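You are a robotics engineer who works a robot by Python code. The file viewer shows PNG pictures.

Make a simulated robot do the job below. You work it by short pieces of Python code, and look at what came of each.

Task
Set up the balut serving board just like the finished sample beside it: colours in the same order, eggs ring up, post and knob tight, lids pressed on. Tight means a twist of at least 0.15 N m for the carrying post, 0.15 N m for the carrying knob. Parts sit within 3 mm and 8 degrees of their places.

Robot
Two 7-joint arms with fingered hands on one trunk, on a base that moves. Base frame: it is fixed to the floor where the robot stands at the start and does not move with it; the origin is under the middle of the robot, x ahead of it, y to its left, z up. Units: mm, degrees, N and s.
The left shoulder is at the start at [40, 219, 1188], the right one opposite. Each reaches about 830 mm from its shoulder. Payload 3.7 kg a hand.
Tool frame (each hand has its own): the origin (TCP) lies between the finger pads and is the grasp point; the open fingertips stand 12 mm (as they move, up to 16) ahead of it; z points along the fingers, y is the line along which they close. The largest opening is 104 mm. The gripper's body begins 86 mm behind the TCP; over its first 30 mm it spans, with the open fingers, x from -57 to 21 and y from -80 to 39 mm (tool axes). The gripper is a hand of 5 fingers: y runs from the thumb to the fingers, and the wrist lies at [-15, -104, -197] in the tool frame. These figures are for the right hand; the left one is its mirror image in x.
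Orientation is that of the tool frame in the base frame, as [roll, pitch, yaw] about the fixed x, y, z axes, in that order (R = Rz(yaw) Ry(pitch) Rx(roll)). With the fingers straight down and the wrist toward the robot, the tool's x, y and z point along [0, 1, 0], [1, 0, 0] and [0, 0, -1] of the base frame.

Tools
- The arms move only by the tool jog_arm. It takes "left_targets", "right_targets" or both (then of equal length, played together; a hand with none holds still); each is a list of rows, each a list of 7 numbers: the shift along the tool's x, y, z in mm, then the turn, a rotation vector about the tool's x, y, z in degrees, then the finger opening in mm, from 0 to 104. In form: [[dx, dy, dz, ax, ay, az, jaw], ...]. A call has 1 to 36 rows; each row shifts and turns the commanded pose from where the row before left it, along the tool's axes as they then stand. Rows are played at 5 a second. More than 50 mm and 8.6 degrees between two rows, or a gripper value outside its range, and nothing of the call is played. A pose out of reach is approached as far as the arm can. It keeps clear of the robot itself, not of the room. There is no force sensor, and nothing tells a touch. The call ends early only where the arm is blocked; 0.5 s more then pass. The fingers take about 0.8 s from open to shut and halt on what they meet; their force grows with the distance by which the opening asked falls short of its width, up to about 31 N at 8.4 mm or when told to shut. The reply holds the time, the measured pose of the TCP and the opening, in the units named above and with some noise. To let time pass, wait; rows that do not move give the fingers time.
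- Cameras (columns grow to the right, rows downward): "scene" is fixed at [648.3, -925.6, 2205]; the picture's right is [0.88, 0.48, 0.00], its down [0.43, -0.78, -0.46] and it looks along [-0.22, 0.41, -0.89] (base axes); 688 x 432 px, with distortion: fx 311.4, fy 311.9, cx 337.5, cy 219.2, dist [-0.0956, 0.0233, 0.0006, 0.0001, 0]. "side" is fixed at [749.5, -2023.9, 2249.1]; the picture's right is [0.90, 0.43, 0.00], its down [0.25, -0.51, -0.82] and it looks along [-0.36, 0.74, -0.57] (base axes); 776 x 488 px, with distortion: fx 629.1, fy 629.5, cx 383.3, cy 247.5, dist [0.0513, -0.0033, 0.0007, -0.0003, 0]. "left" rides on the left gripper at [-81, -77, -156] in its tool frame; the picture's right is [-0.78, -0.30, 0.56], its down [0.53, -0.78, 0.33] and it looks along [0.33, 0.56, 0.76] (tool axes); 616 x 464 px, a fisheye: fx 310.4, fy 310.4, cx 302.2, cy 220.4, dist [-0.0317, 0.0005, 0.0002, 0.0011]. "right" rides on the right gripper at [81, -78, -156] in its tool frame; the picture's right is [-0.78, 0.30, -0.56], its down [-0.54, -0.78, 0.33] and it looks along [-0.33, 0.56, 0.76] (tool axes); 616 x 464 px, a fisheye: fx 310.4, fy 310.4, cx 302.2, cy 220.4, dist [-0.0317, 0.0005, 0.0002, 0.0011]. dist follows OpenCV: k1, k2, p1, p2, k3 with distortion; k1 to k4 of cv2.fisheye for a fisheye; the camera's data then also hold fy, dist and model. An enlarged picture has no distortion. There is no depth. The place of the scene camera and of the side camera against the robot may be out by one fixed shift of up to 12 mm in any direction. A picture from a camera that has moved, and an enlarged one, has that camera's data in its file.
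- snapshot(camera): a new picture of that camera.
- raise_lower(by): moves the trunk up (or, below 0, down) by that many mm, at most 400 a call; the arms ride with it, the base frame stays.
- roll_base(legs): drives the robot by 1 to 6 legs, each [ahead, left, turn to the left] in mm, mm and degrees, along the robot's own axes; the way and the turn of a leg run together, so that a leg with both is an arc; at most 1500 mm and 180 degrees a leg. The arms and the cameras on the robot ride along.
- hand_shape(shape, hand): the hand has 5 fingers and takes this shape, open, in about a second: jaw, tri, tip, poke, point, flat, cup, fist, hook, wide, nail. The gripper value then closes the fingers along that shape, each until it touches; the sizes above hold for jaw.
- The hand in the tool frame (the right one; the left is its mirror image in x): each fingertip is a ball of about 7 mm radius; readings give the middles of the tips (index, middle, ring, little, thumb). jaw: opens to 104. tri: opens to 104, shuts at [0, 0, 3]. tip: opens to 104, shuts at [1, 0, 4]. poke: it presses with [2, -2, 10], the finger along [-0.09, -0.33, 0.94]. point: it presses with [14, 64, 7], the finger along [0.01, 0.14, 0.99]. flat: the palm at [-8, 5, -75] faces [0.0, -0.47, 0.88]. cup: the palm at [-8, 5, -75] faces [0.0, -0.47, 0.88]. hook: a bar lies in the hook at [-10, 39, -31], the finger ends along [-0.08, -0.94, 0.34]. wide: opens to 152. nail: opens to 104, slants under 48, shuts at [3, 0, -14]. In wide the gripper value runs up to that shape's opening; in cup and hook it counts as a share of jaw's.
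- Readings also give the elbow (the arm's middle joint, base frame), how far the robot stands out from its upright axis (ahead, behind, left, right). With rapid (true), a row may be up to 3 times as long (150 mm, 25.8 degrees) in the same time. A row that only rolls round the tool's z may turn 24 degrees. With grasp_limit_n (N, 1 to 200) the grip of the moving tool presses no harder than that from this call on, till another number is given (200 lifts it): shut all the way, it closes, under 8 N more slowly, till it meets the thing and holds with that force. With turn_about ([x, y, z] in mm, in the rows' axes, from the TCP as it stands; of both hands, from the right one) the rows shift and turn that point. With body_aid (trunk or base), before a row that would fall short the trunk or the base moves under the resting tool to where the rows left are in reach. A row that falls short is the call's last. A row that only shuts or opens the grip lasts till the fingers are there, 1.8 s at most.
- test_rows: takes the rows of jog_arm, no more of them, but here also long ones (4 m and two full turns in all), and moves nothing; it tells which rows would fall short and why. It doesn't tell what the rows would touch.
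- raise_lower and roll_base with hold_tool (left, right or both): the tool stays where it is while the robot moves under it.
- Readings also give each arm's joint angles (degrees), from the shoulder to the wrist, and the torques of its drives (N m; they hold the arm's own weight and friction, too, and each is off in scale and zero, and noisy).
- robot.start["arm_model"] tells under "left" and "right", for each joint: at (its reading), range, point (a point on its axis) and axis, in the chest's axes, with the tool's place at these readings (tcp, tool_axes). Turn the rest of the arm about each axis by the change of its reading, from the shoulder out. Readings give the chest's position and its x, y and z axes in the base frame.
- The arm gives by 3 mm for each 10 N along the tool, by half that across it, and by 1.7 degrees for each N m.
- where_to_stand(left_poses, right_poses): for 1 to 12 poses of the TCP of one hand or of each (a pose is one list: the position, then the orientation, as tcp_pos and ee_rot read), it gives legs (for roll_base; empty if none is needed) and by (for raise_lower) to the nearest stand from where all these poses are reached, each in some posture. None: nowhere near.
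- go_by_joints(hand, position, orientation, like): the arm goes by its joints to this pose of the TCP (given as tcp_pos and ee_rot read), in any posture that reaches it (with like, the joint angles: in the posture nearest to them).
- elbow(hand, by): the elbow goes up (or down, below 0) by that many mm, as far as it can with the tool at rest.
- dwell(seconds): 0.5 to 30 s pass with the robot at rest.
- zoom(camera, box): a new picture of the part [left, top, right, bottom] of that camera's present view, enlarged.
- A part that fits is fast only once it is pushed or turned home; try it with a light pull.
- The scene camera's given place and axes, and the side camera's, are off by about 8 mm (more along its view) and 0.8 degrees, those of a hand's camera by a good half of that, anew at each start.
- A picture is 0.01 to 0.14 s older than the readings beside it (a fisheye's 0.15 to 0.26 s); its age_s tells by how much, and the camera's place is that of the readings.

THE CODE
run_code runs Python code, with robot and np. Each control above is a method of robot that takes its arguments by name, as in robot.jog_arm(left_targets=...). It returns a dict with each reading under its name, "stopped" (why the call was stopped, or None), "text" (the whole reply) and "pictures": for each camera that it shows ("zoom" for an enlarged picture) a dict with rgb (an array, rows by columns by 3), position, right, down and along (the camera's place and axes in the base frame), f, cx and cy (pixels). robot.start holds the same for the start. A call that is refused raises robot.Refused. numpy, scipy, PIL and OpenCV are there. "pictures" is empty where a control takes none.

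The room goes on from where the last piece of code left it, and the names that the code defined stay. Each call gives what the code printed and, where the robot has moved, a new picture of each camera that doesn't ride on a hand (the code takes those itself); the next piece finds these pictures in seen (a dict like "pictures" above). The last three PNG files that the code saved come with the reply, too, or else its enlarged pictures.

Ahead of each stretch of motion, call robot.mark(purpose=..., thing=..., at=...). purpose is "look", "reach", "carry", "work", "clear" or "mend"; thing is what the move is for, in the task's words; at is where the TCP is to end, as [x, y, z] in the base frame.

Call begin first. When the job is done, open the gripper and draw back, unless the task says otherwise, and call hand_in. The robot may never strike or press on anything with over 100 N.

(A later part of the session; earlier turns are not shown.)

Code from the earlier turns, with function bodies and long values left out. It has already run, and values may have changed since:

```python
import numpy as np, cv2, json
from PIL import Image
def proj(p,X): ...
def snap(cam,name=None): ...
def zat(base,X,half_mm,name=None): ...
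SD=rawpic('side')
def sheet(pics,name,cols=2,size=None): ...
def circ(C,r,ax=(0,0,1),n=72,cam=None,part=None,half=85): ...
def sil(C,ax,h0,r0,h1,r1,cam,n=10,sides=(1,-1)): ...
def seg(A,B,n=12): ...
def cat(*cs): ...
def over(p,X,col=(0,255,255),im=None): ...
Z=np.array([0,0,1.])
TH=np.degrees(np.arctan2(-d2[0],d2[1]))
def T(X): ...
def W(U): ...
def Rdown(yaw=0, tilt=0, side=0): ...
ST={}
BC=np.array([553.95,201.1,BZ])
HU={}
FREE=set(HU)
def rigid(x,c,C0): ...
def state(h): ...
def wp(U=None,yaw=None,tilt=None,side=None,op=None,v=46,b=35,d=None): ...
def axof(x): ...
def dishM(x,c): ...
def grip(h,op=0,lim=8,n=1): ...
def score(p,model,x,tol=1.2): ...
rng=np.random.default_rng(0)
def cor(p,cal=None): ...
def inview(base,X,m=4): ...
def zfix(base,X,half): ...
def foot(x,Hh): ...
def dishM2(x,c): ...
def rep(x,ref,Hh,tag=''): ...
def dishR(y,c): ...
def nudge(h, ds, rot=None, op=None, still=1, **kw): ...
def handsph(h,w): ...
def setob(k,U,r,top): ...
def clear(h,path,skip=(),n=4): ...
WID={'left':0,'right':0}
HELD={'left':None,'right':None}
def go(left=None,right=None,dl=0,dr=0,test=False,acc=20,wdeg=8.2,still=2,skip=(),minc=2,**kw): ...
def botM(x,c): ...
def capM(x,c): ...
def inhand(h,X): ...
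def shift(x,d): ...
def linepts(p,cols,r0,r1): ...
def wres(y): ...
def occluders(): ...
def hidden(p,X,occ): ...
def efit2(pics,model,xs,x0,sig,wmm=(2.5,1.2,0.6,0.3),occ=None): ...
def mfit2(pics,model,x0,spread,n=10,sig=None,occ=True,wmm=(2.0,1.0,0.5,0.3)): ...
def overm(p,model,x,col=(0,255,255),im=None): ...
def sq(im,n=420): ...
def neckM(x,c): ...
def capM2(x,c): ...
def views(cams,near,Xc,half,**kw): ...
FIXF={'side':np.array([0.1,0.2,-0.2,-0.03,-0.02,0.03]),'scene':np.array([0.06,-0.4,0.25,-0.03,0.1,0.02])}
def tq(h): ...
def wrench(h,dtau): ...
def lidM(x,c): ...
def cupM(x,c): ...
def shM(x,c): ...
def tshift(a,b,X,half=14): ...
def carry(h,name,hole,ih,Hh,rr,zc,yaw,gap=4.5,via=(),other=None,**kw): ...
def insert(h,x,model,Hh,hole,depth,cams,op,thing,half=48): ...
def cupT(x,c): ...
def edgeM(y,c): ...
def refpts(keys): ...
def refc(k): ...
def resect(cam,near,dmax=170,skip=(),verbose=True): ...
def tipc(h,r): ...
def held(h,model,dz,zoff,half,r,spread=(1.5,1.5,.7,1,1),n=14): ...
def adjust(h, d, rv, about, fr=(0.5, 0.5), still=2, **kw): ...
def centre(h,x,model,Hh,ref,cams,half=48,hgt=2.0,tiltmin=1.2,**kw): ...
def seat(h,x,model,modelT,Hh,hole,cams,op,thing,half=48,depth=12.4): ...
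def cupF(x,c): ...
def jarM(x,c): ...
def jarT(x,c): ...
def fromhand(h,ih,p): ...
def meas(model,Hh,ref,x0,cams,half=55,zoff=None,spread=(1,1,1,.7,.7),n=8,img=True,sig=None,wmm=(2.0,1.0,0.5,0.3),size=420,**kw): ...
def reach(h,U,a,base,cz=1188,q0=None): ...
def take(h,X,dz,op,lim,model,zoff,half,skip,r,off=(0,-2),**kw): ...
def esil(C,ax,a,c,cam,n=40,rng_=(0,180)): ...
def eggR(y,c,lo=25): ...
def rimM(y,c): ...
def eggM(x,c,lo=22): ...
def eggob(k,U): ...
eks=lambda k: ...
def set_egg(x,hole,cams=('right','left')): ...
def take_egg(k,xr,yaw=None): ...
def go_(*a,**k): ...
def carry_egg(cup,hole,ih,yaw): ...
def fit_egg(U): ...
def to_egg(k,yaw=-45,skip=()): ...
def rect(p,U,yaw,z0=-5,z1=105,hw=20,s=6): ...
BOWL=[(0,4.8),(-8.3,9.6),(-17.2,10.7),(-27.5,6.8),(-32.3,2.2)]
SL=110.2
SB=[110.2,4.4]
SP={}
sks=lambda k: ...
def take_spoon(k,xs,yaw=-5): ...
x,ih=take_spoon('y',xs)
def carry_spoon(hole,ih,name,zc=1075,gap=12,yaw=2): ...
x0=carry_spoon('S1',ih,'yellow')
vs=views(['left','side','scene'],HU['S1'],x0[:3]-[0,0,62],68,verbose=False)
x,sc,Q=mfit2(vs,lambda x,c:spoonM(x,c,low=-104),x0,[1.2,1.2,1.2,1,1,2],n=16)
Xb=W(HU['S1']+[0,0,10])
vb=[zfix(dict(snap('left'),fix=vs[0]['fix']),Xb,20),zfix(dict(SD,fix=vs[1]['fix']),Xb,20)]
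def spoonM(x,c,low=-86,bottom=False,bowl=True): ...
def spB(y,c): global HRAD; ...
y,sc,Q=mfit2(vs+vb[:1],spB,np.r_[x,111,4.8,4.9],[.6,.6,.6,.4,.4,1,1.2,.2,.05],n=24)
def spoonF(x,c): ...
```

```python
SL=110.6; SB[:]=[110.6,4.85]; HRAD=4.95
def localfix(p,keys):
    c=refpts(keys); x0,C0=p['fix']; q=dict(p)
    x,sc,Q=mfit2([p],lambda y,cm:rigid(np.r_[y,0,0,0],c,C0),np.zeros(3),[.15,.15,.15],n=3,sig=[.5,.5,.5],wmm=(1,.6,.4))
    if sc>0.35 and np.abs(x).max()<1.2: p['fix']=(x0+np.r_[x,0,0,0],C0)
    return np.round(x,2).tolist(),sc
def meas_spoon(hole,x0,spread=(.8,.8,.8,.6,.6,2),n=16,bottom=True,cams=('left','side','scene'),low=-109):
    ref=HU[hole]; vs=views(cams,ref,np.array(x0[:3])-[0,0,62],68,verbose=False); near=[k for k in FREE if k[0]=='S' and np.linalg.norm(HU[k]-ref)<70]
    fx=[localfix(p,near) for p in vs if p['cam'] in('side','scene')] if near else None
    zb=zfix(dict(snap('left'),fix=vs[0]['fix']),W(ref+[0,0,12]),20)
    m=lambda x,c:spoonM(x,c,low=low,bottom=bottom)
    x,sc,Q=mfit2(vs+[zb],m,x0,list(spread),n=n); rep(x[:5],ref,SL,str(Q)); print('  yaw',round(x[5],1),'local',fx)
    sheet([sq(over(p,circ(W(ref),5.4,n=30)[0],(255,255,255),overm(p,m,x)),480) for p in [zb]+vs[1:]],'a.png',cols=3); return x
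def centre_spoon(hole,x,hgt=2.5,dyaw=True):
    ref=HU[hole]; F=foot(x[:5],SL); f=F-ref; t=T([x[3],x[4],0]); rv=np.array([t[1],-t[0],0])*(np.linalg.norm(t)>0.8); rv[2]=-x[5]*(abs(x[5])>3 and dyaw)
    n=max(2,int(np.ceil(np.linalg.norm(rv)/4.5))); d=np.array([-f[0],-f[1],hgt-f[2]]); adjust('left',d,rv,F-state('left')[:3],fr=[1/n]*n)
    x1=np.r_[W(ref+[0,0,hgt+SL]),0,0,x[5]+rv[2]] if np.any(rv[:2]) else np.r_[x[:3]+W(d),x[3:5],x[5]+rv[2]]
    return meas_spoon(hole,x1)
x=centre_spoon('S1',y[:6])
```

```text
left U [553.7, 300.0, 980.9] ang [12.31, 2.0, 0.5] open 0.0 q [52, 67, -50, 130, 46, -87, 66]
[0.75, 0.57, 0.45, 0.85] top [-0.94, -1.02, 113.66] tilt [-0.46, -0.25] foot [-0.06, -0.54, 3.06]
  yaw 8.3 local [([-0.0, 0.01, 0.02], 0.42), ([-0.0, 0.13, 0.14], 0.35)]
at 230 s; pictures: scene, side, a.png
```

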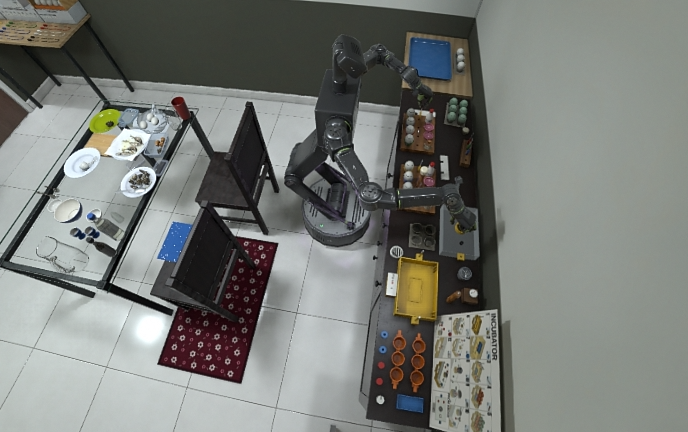

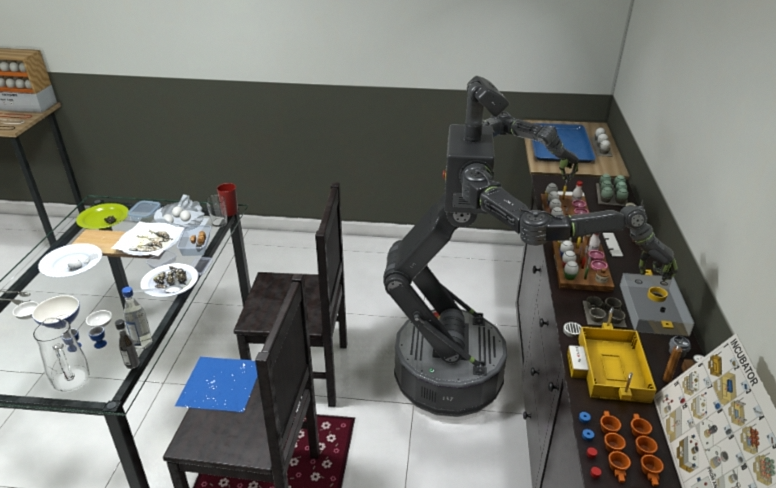

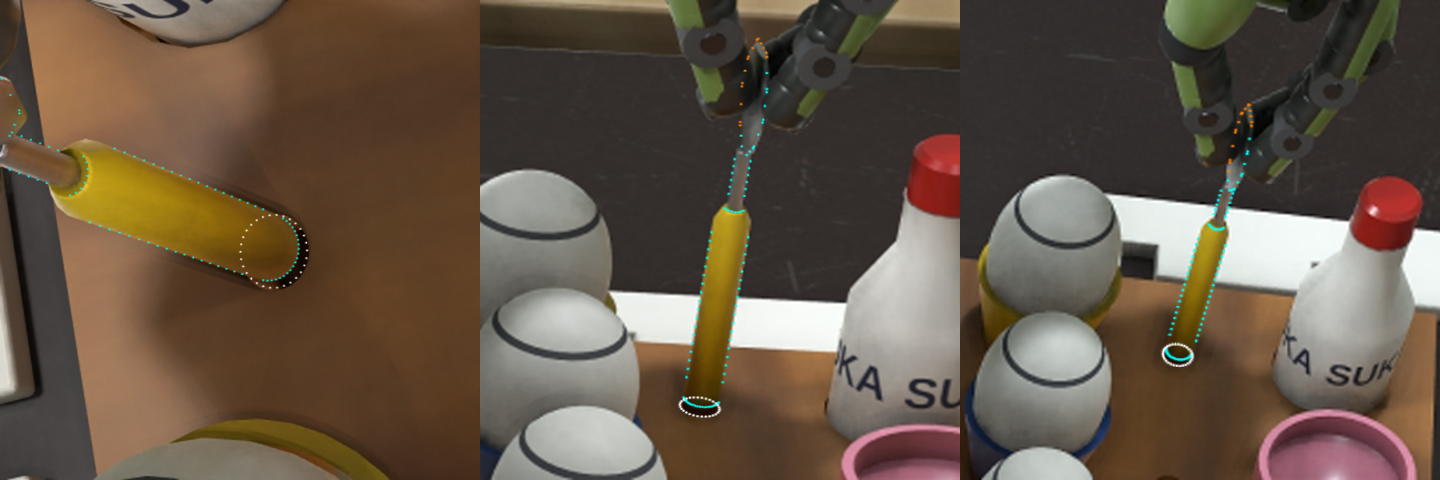

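```python
bl=resect('left',HU['S1'],verbose=False); zb=zfix(bl,x[:3]-[0,0,18],20); zd=zfix(dict(SD,fix=(FIXF['side'],W(BC))),x[:3]-[0,0,18],15)
def outl(p,x,col,im):
    C=np.array(x[:3]); ax=axof(x); ax=ax/np.linalg.norm(ax); a=np.radians(x[5]+TH); e=np.array([-np.sin(a),np.cos(a),0])
    pts=[C+ax*h+e*w for h,w in BOWL]+[C+ax*h-e*w for h,w in BOWL[::-1]]; cv2.polylines(im,[np.round(proj(cor(p),pts)*16).astype(np.int32)],True,col,1,cv2.LINE_AA,4); return im
ims=[]
for p in(zb,zd):
    im=np.clip(255*(np.asarray(p['rgb'])/255.)**0.65,0,255).astype(np.uint8).copy(); ims.append(sq(im,480)); im=im.copy()
    for yw,col in((0,(0,255,255)),(10,(255,0,255))): outl(p,np.r_[x[:5],yw],col,im)
    ims.append(sq(im,480))
sheet(ims,'a.png',cols=4)
```

```text
at 230 s; pictures: a.png
```

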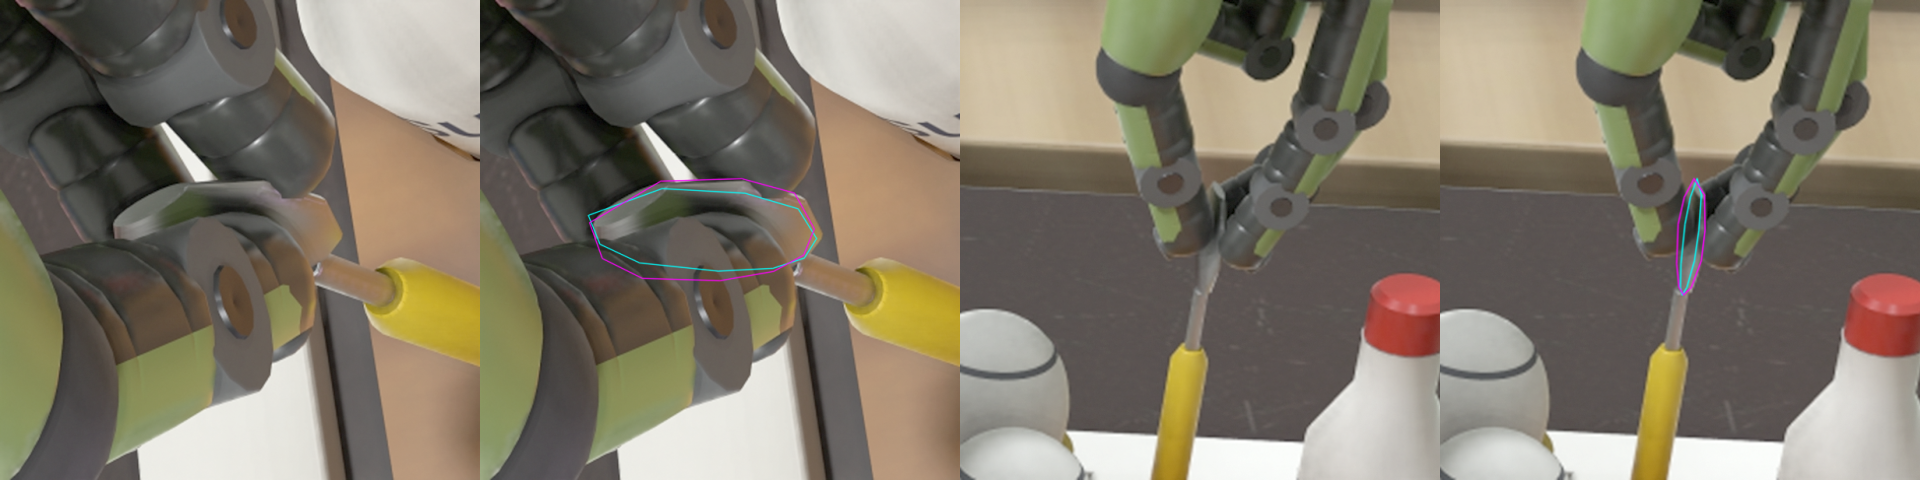

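```python
def enter_spoon(hole,x,depth=4.5):
    f=foot(x[:5],SL)-HU[hole]; H1=f[2]-0.8; ds=[[-f[0]*.7,-f[1]*.7,-H1*.5],[-f[0]*.3,-f[1]*.3,-H1*.5],[0,0,-1.6],[0,0,-(depth-0.8)]]
    nudge('left',ds,still=2); return meas_spoon(hole,shift(x,np.sum(ds,0)),spread=(.7,.7,1.2,.6,.6,1),bottom=False,low=-100)
x=enter_spoon('S1',x)
```

```text
left U [553.3, 302.3, 974.0] ang [12.31, 2.0, 0.5] open 1.3 q [50, 68, -50, 130, 45, -85, 66]
[0.72, 0.6, 0.43, 0.82] top [-2.12, -0.6, 106.53] tilt [-0.82, -0.3] foot [-0.54, -0.02, -4.05]
  yaw 9.0 local [([0.12, -0.01, -0.05], 0.36), ([0.16, 0.12, 0.08], 0.47)]
at 232 s; pictures: scene, side, a.png
```

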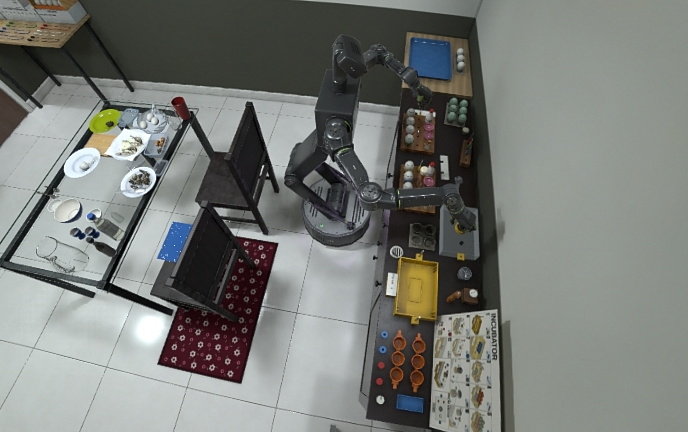

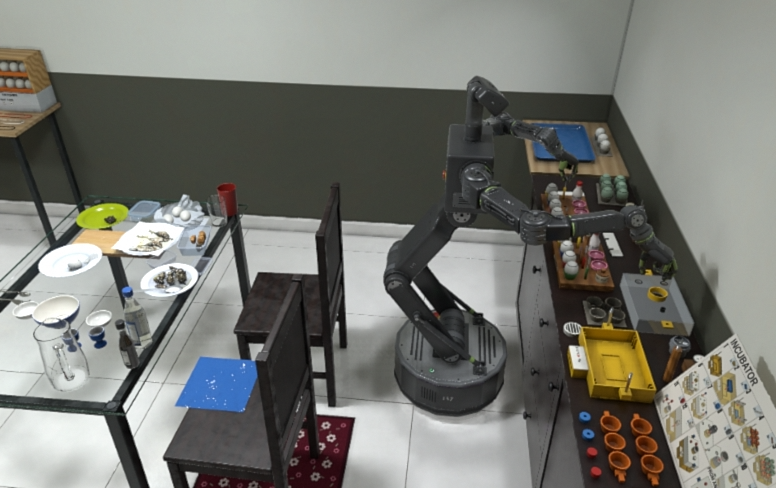

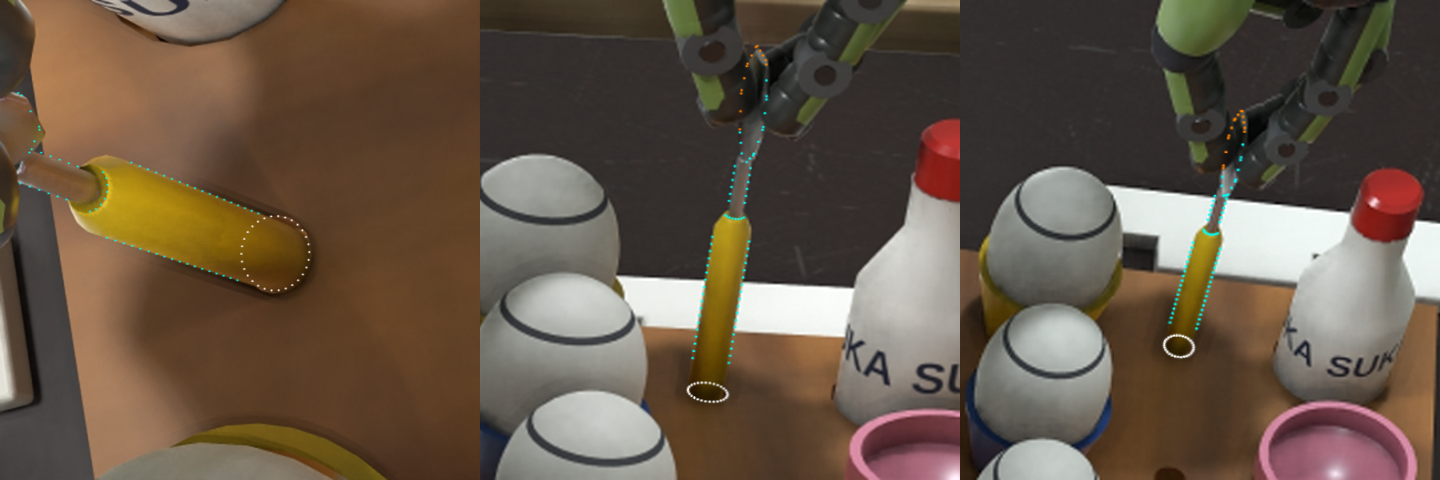

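```python
def finish_spoon(hole,x,name,dyaw=0):
    ref=HU[hole]; t=T(x[:3])-ref; d=np.array([-t[0]*0.9,-t[1]*0.9,98.3-t[2]])
    adjust('left',d,[0,0,dyaw],T(x[:3])-state('left')[:3],fr=[.35,.35,.3],still=1)
    robot.mark(purpose='clear',thing=name+' spoon',at=W(ref+[0,0,130]).tolist())
    grip('left',26,7,n=2); WID['left']=0; HELD['left']=None
    x=meas_spoon(hole,np.r_[W(ref+[0,0,98]),0,0,0],spread=(1,1,.6,.6,.6,2.5),bottom=False,low=-92); FREE.discard(hole)
    U=T(x[:3]); k=hole; setob('sp_'+k,U,4,U[2]); setob('sp_'+k+'a',U+[0,7,0],4,U[2]-5); setob('sp_'+k+'b',U-[0,7,0],4,U[2]-5); return x
XS={}; XS['S1']=finish_spoon('S1',x,'yellow',-8.5)
```

```text
left U [554.4, 301.3, 966.6] ang [3.62, 1.7, 0.2] open 1.3 q [49, 70, -50, 128, 48, -76, 57]
left U [554.5, 300.9, 966.5] ang [3.62, 1.7, 0.2] open 26.7 q [49, 70, -50, 128, 48, -76, 57]
  tips [-9.5, 19.7, 4.1] [8.3, 20.5, 3.8] [-0.2, -20.7, 3.2]
[0.7, 0.6, 0.59, 0.56] top [1.24, 0.66, 97.35] tilt [0.34, 0.79] foot [0.59, -0.86, -13.24]
  yaw 2.5 local [([-0.04, 0.02, 0.03], 0.57), ([0.07, 0.12, 0.08], 0.77)]
at 234 s; pictures: scene, side, a.png
```

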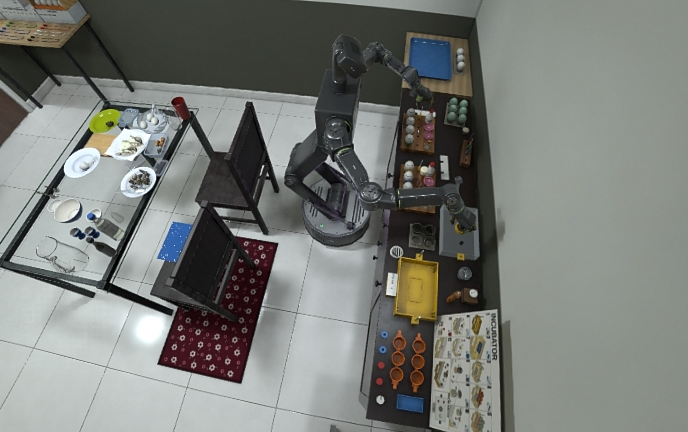

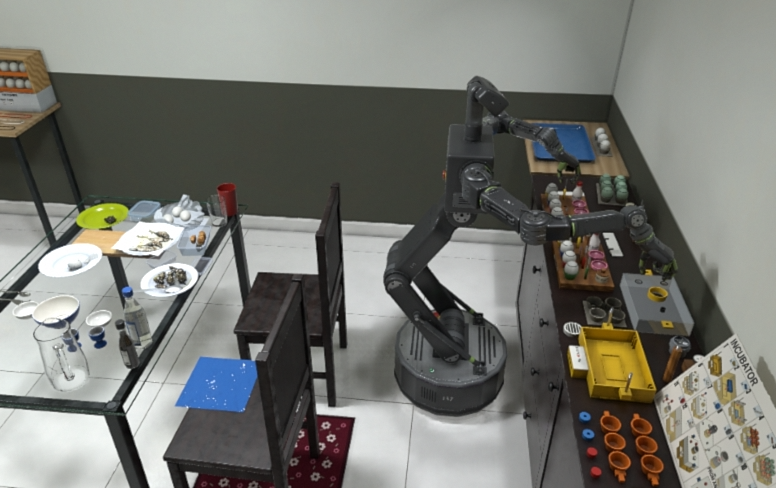

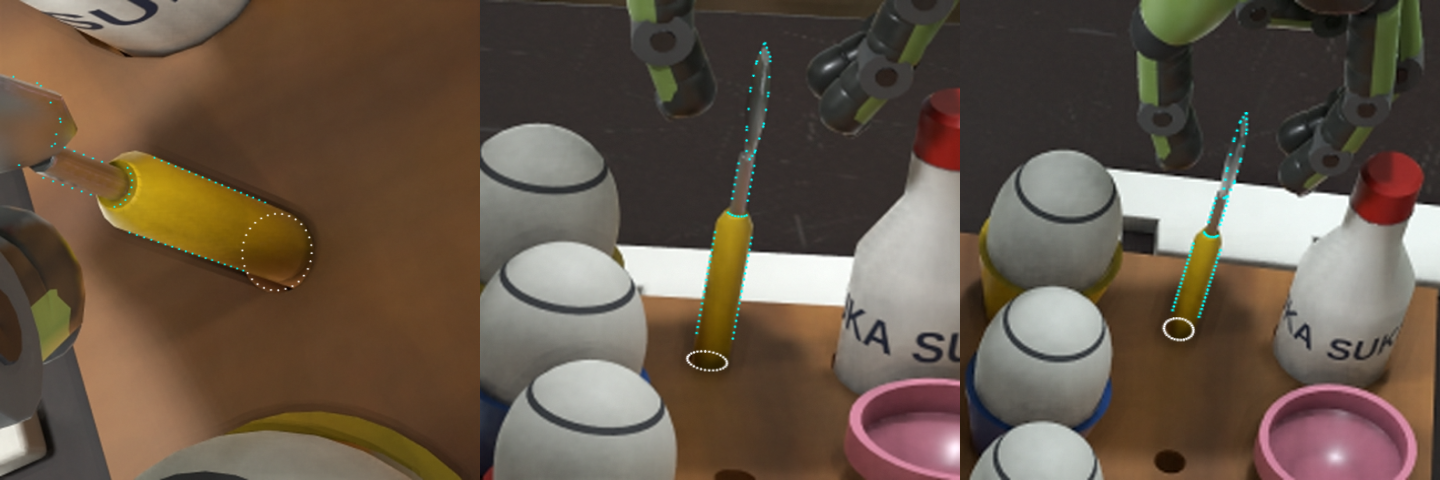

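```python
def to_spoon(k,name):
    U=T(SP[k][:3]); s=state('left'); robot.mark(purpose='reach',thing=name+' spoon',at=W(U-[0,0,12]).tolist())
    go(left=[wp([s[0],s[1],1025],b=20),wp([U[0]-8,U[1]+4,1030],-6,0,0,30,b=25),wp(U+[0,0,22],v=25)])
    b=snap('left'); z=zat(b,SP[k][:3]-[0,0,42],55); xs,sc,Q=mfit2([z],spoonM,np.r_[SP[k][:2],971,0,0,-5],[1.5,1.5,.8,.2,.2,1],n=20); print(T(xs[:3]),xs[3:],sc)
    sheet([overm(z,spoonM,xs)],'a.png',cols=1); assert sc>0.65; return xs
def meas_spoon(hole,x0,spread=(.8,.8,.8,.6,.6,.3),n=16,bottom=True,cams=('left','side','scene'),low=-109,wmm=(2.0,1.0,0.5,0.3)):
    ref=HU[hole]; vs=views(cams,ref,np.array(x0[:3])-[0,0,62],68,verbose=False); near=[k for k in FREE if k[0]=='S' and np.linalg.norm(HU[k]-ref)<70]
    fx=[localfix(p,near) for p in vs if p['cam'] in('side','scene')] if near else None
    zb=zfix(dict(snap('left'),fix=vs[0]['fix']),W(ref+[0,0,12]),20)
    m=lambda x,c:spoonM(x,c,low=low,bottom=bottom)
    x,sc,Q=mfit2(vs+[zb],m,x0,list(spread),n=n,wmm=wmm); rep(x[:5],ref,SL,str(Q)); print('  yaw',round(x[5],1))
    sheet([sq(over(p,circ(W(ref),5.4,n=30)[0],(255,255,255),overm(p,m,x)),440) for p in [zb]+vs[1:]],'a.png',cols=3); return x
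xs=to_spoon('b','blue'); x,ih=take_spoon('b',xs)
x0=carry_spoon('S2',ih,'blue',zc=1060)
x=meas_spoon('S2',x0,spread=(1.3,1.3,1.3,1.2,1.2,.3),n=30)
```

```text
left clearance [('sp_S1', 7), ('sp_S1b', 8), ('sp_S1a', 9), ('bottle_n', 9)]
left U [824.6, 85.5, 990.7] ang [-5.87, 0.1, 0.4] open 29.5 q [79, 6, -58, 44, 43, -68, 27]
  off by [0.3, 0.3, -1.6, 0.1, 0.1, 0.4]
[823.8  84.3 970.8] [ 0.   0.2 -4.7] 0.83
left U [826.5, 83.6, 957.4] ang [-4.87, 0.0, 0.0] open 22.5 q [76, 5, -59, 42, 41, -65, 28]
  off by [1.7, 0.1, -1.7, 0.1, 0.0, 0.0]
left U [826.7, 83.7, 957.3] ang [-4.87, 0.0, 0.0] open 0.6 q [76, 5, -59, 42, 41, -65, 28]
  tips [-8.9, 8.1, 3.7] [8.9, 6.5, 4.0] [-1.0, -7.7, 3.2]
in hand [  0.5  -3.9 -12.5] [0.1 0.4 0. ] -5.536241134808666 0.87
left U [555.8, 235.1, 990.1] ang [1.83, -0.1, -0.1] open 0.0 q [55, 57, -50, 129, 48, -91, 60]
  off by [-0.7, 0.3, 1.0, -0.2, -0.1, -0.1]
[0.76, 0.46, 0.52, 0.73] top [2.79, 4.66, 120.5] tilt [3.15, 3.83] foot [-3.27, -2.73, 10.32]
  yaw 0.1
at 245 s; pictures: scene, side, a.png
```

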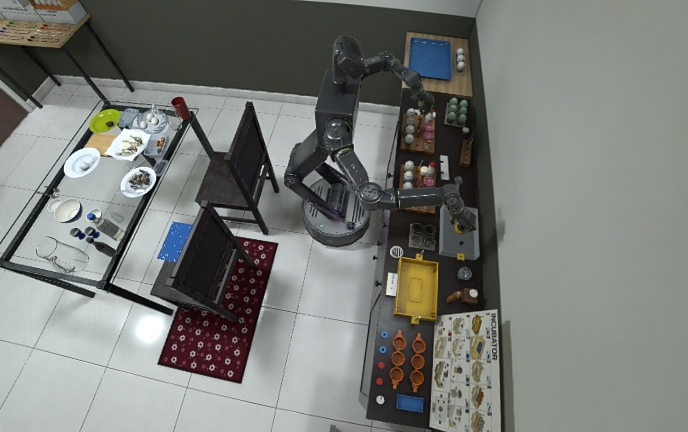

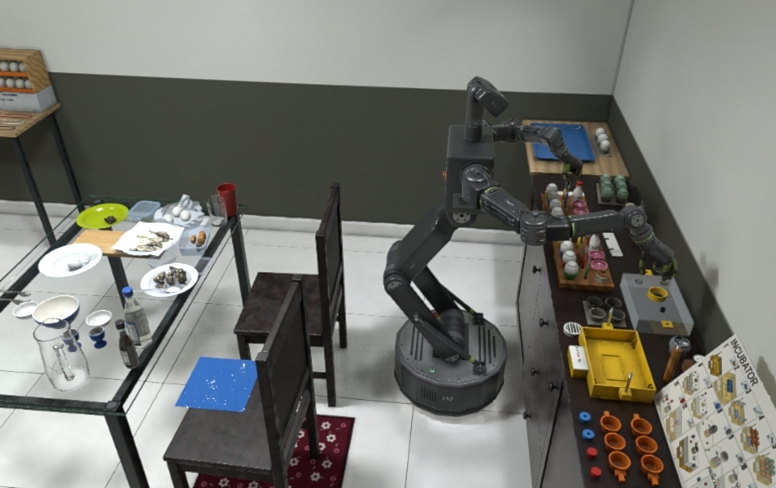

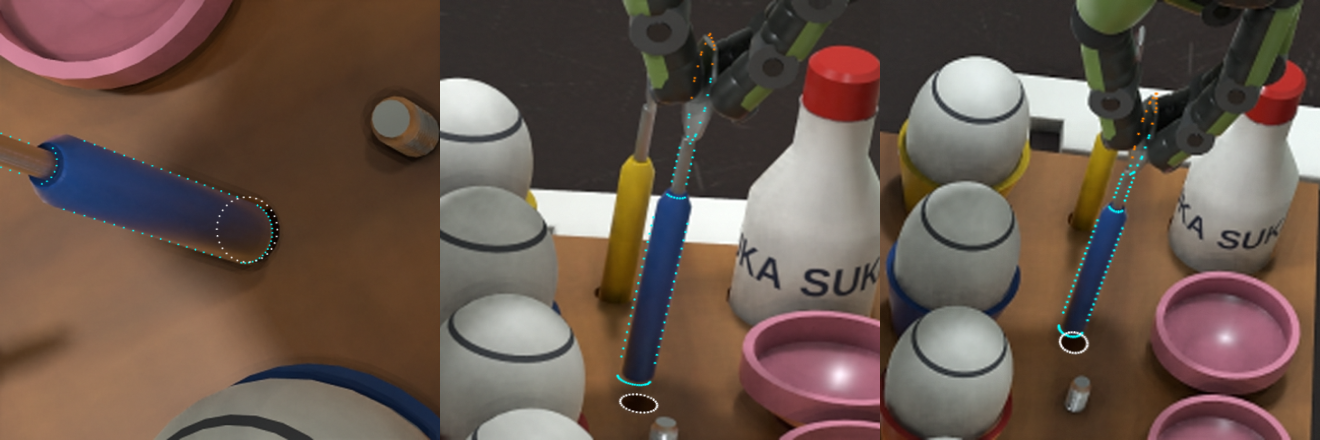

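```python
def meas_spoon(hole,x0,spread=(.8,.8,.8,.6,.6,.3),n=14,bottom=True,cams=('left','side','scene'),low=-109,wmm=(2.0,1.0,0.5,0.3),size=440):
    ref=HU[hole]; vs=views(cams,ref,np.array(x0[:3])-[0,0,62],68,verbose=False); near=[k for k in FREE if k[0]=='S' and np.linalg.norm(HU[k]-ref)<70]
    fx=[localfix(p,near) for p in vs if p['cam'] in('side','scene')] if near else None
    zb=zfix(dict(snap('left'),fix=vs[0]['fix']),W(ref+[0,0,12]),20)
    m=lambda x,c:spoonM(x,c,low=low,bottom=bottom,bowl=False); sp=np.array(spread)
    x1,sc,Q=mfit2(vs[1:],m,x0,sp,n=n,wmm=(3,1.5,.7,.4),sig=sp*[3,1,1,3,1,1]); rep(x1[:5],ref,SL,'fixed'+str(Q))
    e=W([0,1,0]); best=None; occ=occluders()
    for i in range(n):
        dv,dt,dz=(rng.normal(size=3)*[sp[1],sp[4],.4] if i else np.zeros(3)); s=x1.copy(); s[:3]+=e*dv+Z*(dz-0.55*dv); s[3:5]+=e[:2]*dt
        o=efit2(vs+[zb],m,s,x1,[.6,.6,2,.5,.5,.1] if False else sp*3,(1.5,.8,.5,.3),occ); sc=np.prod(np.array(o[2])+0.1)
        if best is None or sc>best[0]: best=(sc,o)
    x=best[1][0]; rep(x[:5],ref,SL,str(best[1][2]))
    sheet([sq(over(p,circ(W(ref),5.4,n=30)[0],(255,255,255),overm(p,m,x)),size) for p in [zb]+vs[1:]],'a.png',cols=3); return x
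x=meas_spoon('S2',x0,spread=(1.3,1.3,1.3,1.2,1.5,.3),n=20,size=560)
```

```text
fixed[0.6, 0.56] top [1.84, 0.53, 123.72] tilt [2.81, 3.15] foot [-3.58, -5.54, 13.42]
[0.8, 0.48, 0.59, 0.82] top [2.85, 4.67, 120.68] tilt [3.21, 3.88] foot [-3.33, -2.8, 10.51]
at 245 s; pictures: a.png
```

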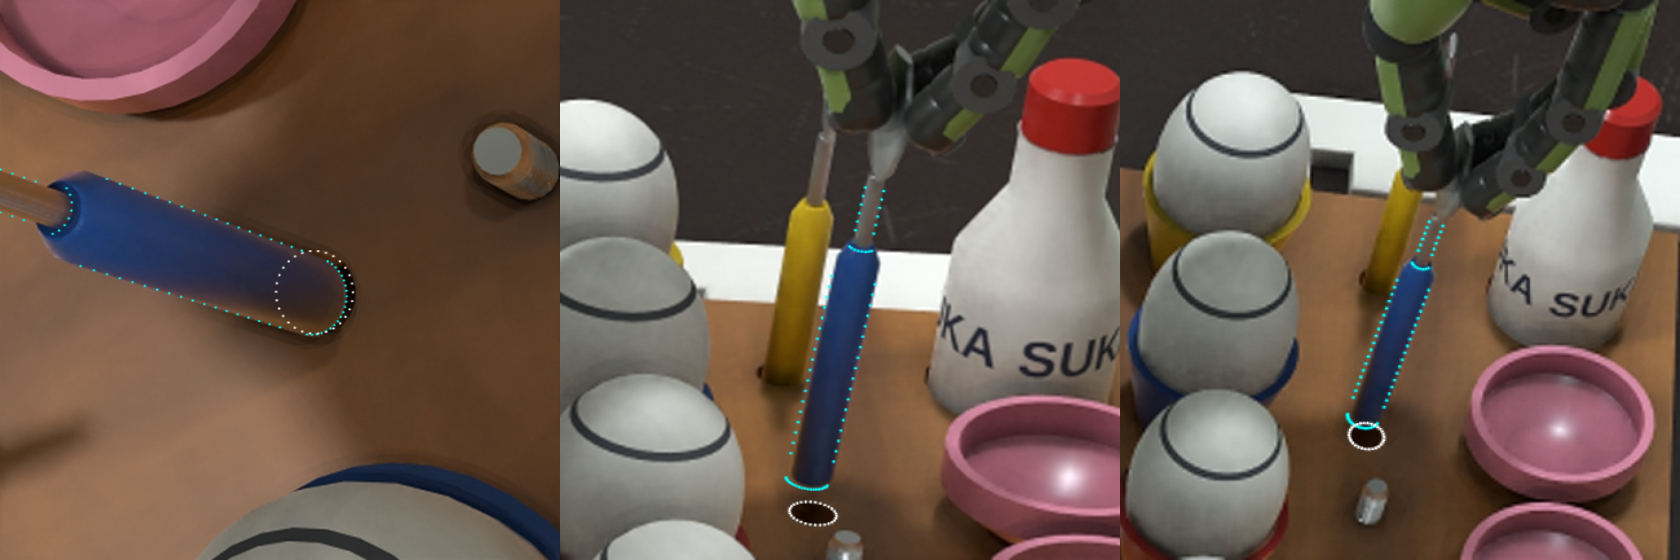

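```python
def closeup(p,X,half,n=560):
    uv=proj(cor(p),X)[0]; s=np.linalg.norm(proj(cor(p),X+cor(p)['right'])[0]-uv); k=n/(2*half*s); M=np.array([[k,0,n/2-k*uv[0]],[0,k,n/2-k*uv[1]]])
    q=dict(p); q.pop('_f',None); q['rgb']=cv2.warpAffine(np.asarray(p['rgb']),M,(n,n),flags=cv2.INTER_CUBIC); q['f']=p['f']*k; q['cx']=k*p['cx']+M[0,2]; q['cy']=k*p['cy']+M[1,2]; return q
vs=views(['side','scene'],HU['S2'],W(HU['S2']+[0,0,30]),30); m=lambda x,c:spoonM(x,c,low=-109,bottom=True,bowl=False)
cs=[closeup(p,W(HU['S2']+[0,0,25]),30) for p in vs]
sheet([cs[0]]+[over(p,circ(W(HU['S2']),5.4,n=30)[0],(255,255,255),overm(p,m,x)) for p in cs],'a.png',cols=3)
```

```text
at 245 s; pictures: a.png
```

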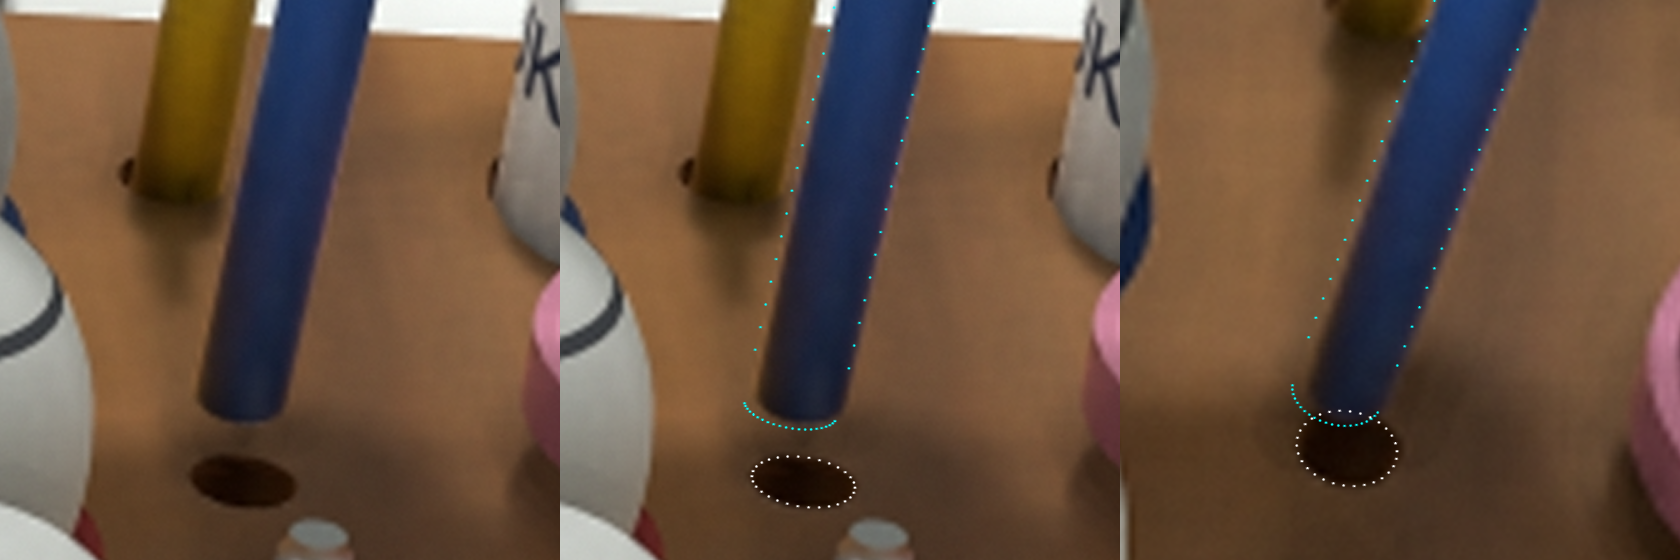

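```python
HB=4.5
def spoonM(x,c,low=-86,bottom=False,bowl=True):
    C=np.array(x[:3]); ax=axof(x); ax=ax/np.linalg.norm(ax); a=np.radians(x[5]+TH); e=np.array([-np.sin(a),np.cos(a),0]); e-=ax*(e@ax); e/=np.linalg.norm(e); cs=[]
    if bowl:
        for sg in(1,-1):
            for (h0,w0),(h1,w1) in zip(BOWL[:-1],BOWL[1:]): cs.append(seg(C+ax*h0+sg*e*w0,C+ax*h1+sg*e*w1,3))
        cs.append(seg(C+e*4.5+ax*0.4,C-e*4.5+ax*0.4,4))
    cs.append(sil(C,ax,-47,2.1,-34,2.1,c,n=6)); cs.append(sil(C,ax,low,HRAD+(HB-HRAD)*(-54-low)/55,-54,HRAD,c,n=18)); cs.append(circ(C-49.7*ax,2.9,ax,n=24,cam=c,part='near',half=60))
    if bottom: cs.append(circ(C-SB[0]*ax,SB[1],ax,n=48,cam=c,part='near',half=80))
    return cat(*cs)
def spB(y,c):
    global HRAD,HB
    SB[:]=y[6:8]; HRAD=y[8]; HB=y[9]; return spoonM(y[:6],c,low=-108,bottom=True,bowl=False)
vs=views(['left','side','scene'],HU['S2'],x[:3]-[0,0,62],68,verbose=False); fx=[localfix(p,['S2','S3']) for p in vs[1:]]
zb=zfix(dict(snap('left'),fix=vs[0]['fix']),W(HU['S2']+[0,0,12]),20)
y0=np.r_[W(HU['S2']+[2.5,3,121]),W([2.3,2.5,0])[:2],0,110.3,4.4,5.0,4.5]
y,sc,Q=mfit2(vs+[zb],spB,y0,[.7,.9,.7,.6,.9,.01,.8,.15,.08,.12],n=40); spB(y,vs[0]['position']); rep(y[:5],HU['S2'],y[6],str(Q)); print(np.round(y[6:],2).tolist())
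m=lambda x,c:spoonM(x,c,low=-108,bottom=True,bowl=False)
sheet([sq(overm(zb,m,y[:6]),560)]+[overm(closeup(p,W(HU['S2']+[0,0,40]),45),m,y[:6]) for p in vs[1:]],'a.png',cols=3)
```

```text
[0.63, 0.91, 0.61, 0.65] top [2.35, 4.99, 121.72] tilt [2.52, 3.96] foot [-2.53, -2.69, 10.97]
[111.12, 4.08, 4.94, 4.45]
at 245 s; pictures: a.png
```

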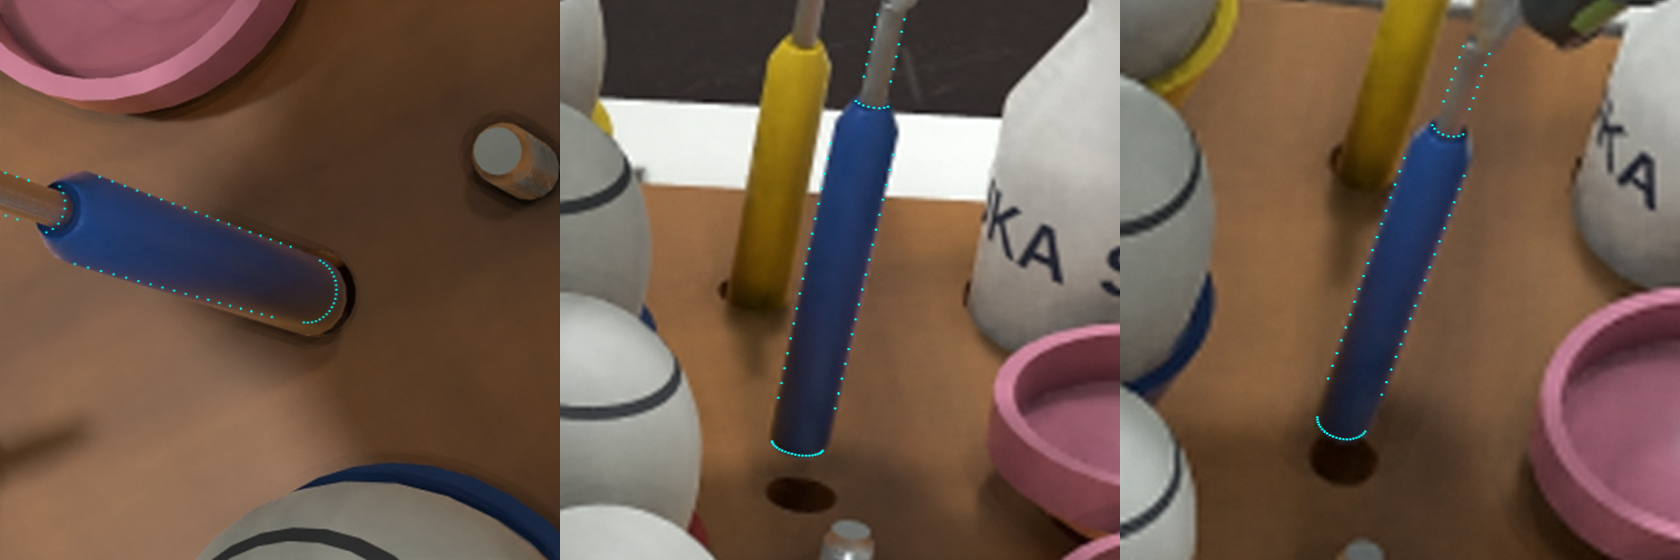

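```python
SB[:]=[110.6,4.85]; HRAD=HB=4.95
def bowlview(x,hole,yaws=(0,10),n=440):
    bl=resect('left',HU[hole],verbose=False); zb=zfix(bl,x[:3]-[0,0,14],18); im=np.clip(255*(np.asarray(zb['rgb'])/255.)**0.65,0,255).astype(np.uint8).copy()
    for yw,col in zip(yaws,((0,255,255),(255,0,255),(255,255,0))):
        a=np.radians(yw+TH); e=np.array([-np.sin(a),np.cos(a),0]); uv=proj(cor(zb),[x[:3]+e*9,x[:3]-e*9])+[-14,-34]; cv2.line(im,*[tuple(int(round(t*16)) for t in q) for q in uv],col,1,cv2.LINE_AA,4)
    return sq(im,n)
def addimg(im): 
    a=np.asarray(Image.open('a.png')); h=a.shape[0]; Image.fromarray(np.hstack([a,sq(im,h)])).save('a.png')
x[5]=0; x=centre_spoon('S2',x,hgt=2.2); addimg(bowlview(x,'S2',(0,10,20)))
```

```text
left U [552.0, 230.0, 983.2] ang [1.63, 3.09, 3.61] open 0.0 q [55, 56, -53, 132, 41, -94, 61]
fixed[0.54, 0.51] top [0.09, 0.72, 113.47] tilt [-0.54, 0.49] foot [1.14, -0.22, 2.88]
[0.63, 0.41, 0.46, 0.77] top [0.51, -0.71, 114.14] tilt [-0.07, -0.01] foot [0.65, -0.7, 3.54]
at 246 s; pictures: scene, side, a.png
```

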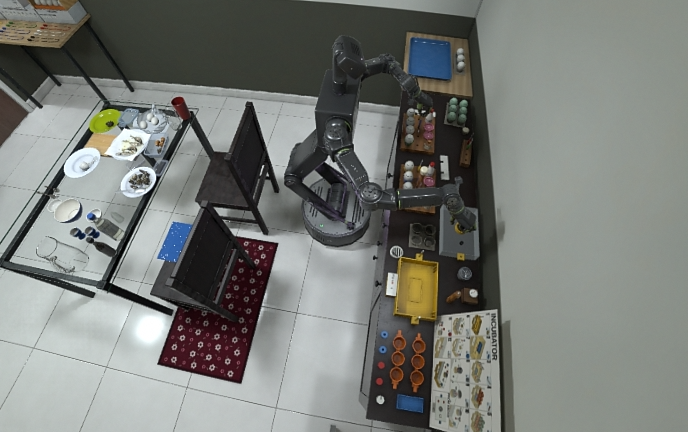

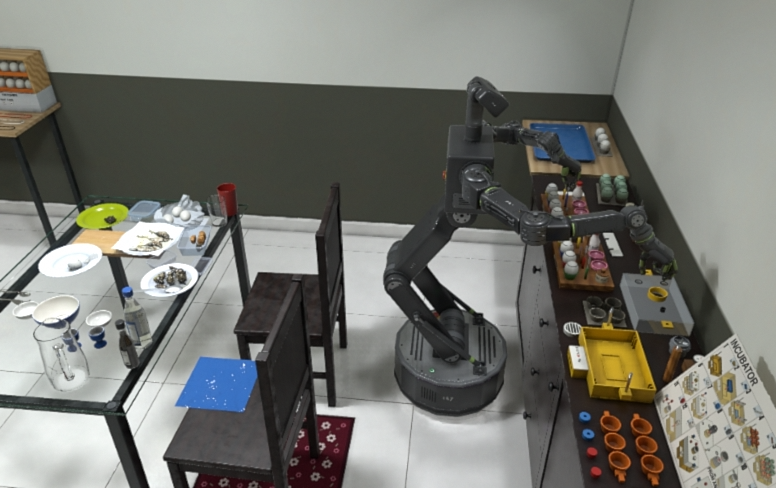

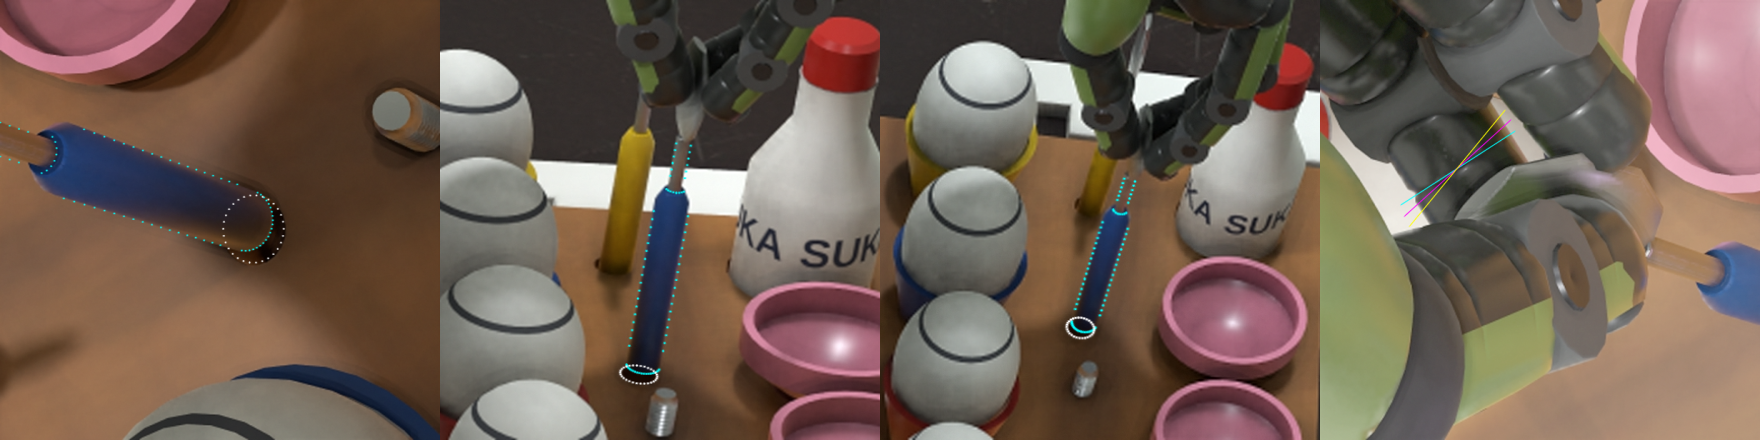

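```python
x=shift(x,[0.15,0.1,-0.2]); x=enter_spoon('S2',x)
f=foot(x[:5],SL)-HU['S2']
if f[2]<-3 and np.linalg.norm(f[:2])<1.2:
    XS['S2']=finish_spoon('S2',x,'blue',-9); addimg(bowlview(XS['S2'],'S2',(-8,0,8)))
```

```text
left U [553.1, 232.0, 973.5] ang [1.72, 3.29, 3.71] open 0.0 q [54, 56, -54, 132, 40, -92, 62]
fixed[0.48, 0.47] top [-0.13, 0.2, 106.54] tilt [-0.02, -0.17] foot [-0.1, 0.53, -4.06]
[0.61, 0.44, 0.47, 0.75] top [0.13, -0.06, 106.72] tilt [0.16, -0.03] foot [-0.17, -0.01, -3.88]
left U [551.9, 231.2, 966.6] ang [-6.87, 3.19, 3.51] open 0.0 q [52, 60, -54, 131, 42, -83, 54]
left U [552.2, 231.1, 967.0] ang [-6.77, 3.29, 3.41] open 25.7 q [52, 60, -54, 131, 42, -83, 54]
  tips [-9.0, 20.7, 4.0] [8.2, 21.0, 4.0] [-0.5, -21.0, 2.7]
fixed[0.49, 0.52] top [0.8, 0.23, 97.85] tilt [-0.24, -0.1] foot [1.27, 0.42, -12.75]
[0.66, 0.49, 0.49, 0.77] top [0.74, -1.07, 98.26] tilt [-0.2, -0.62] foot [1.13, 0.14, -12.33]
at 250 s; pictures: scene, side, a.png
```

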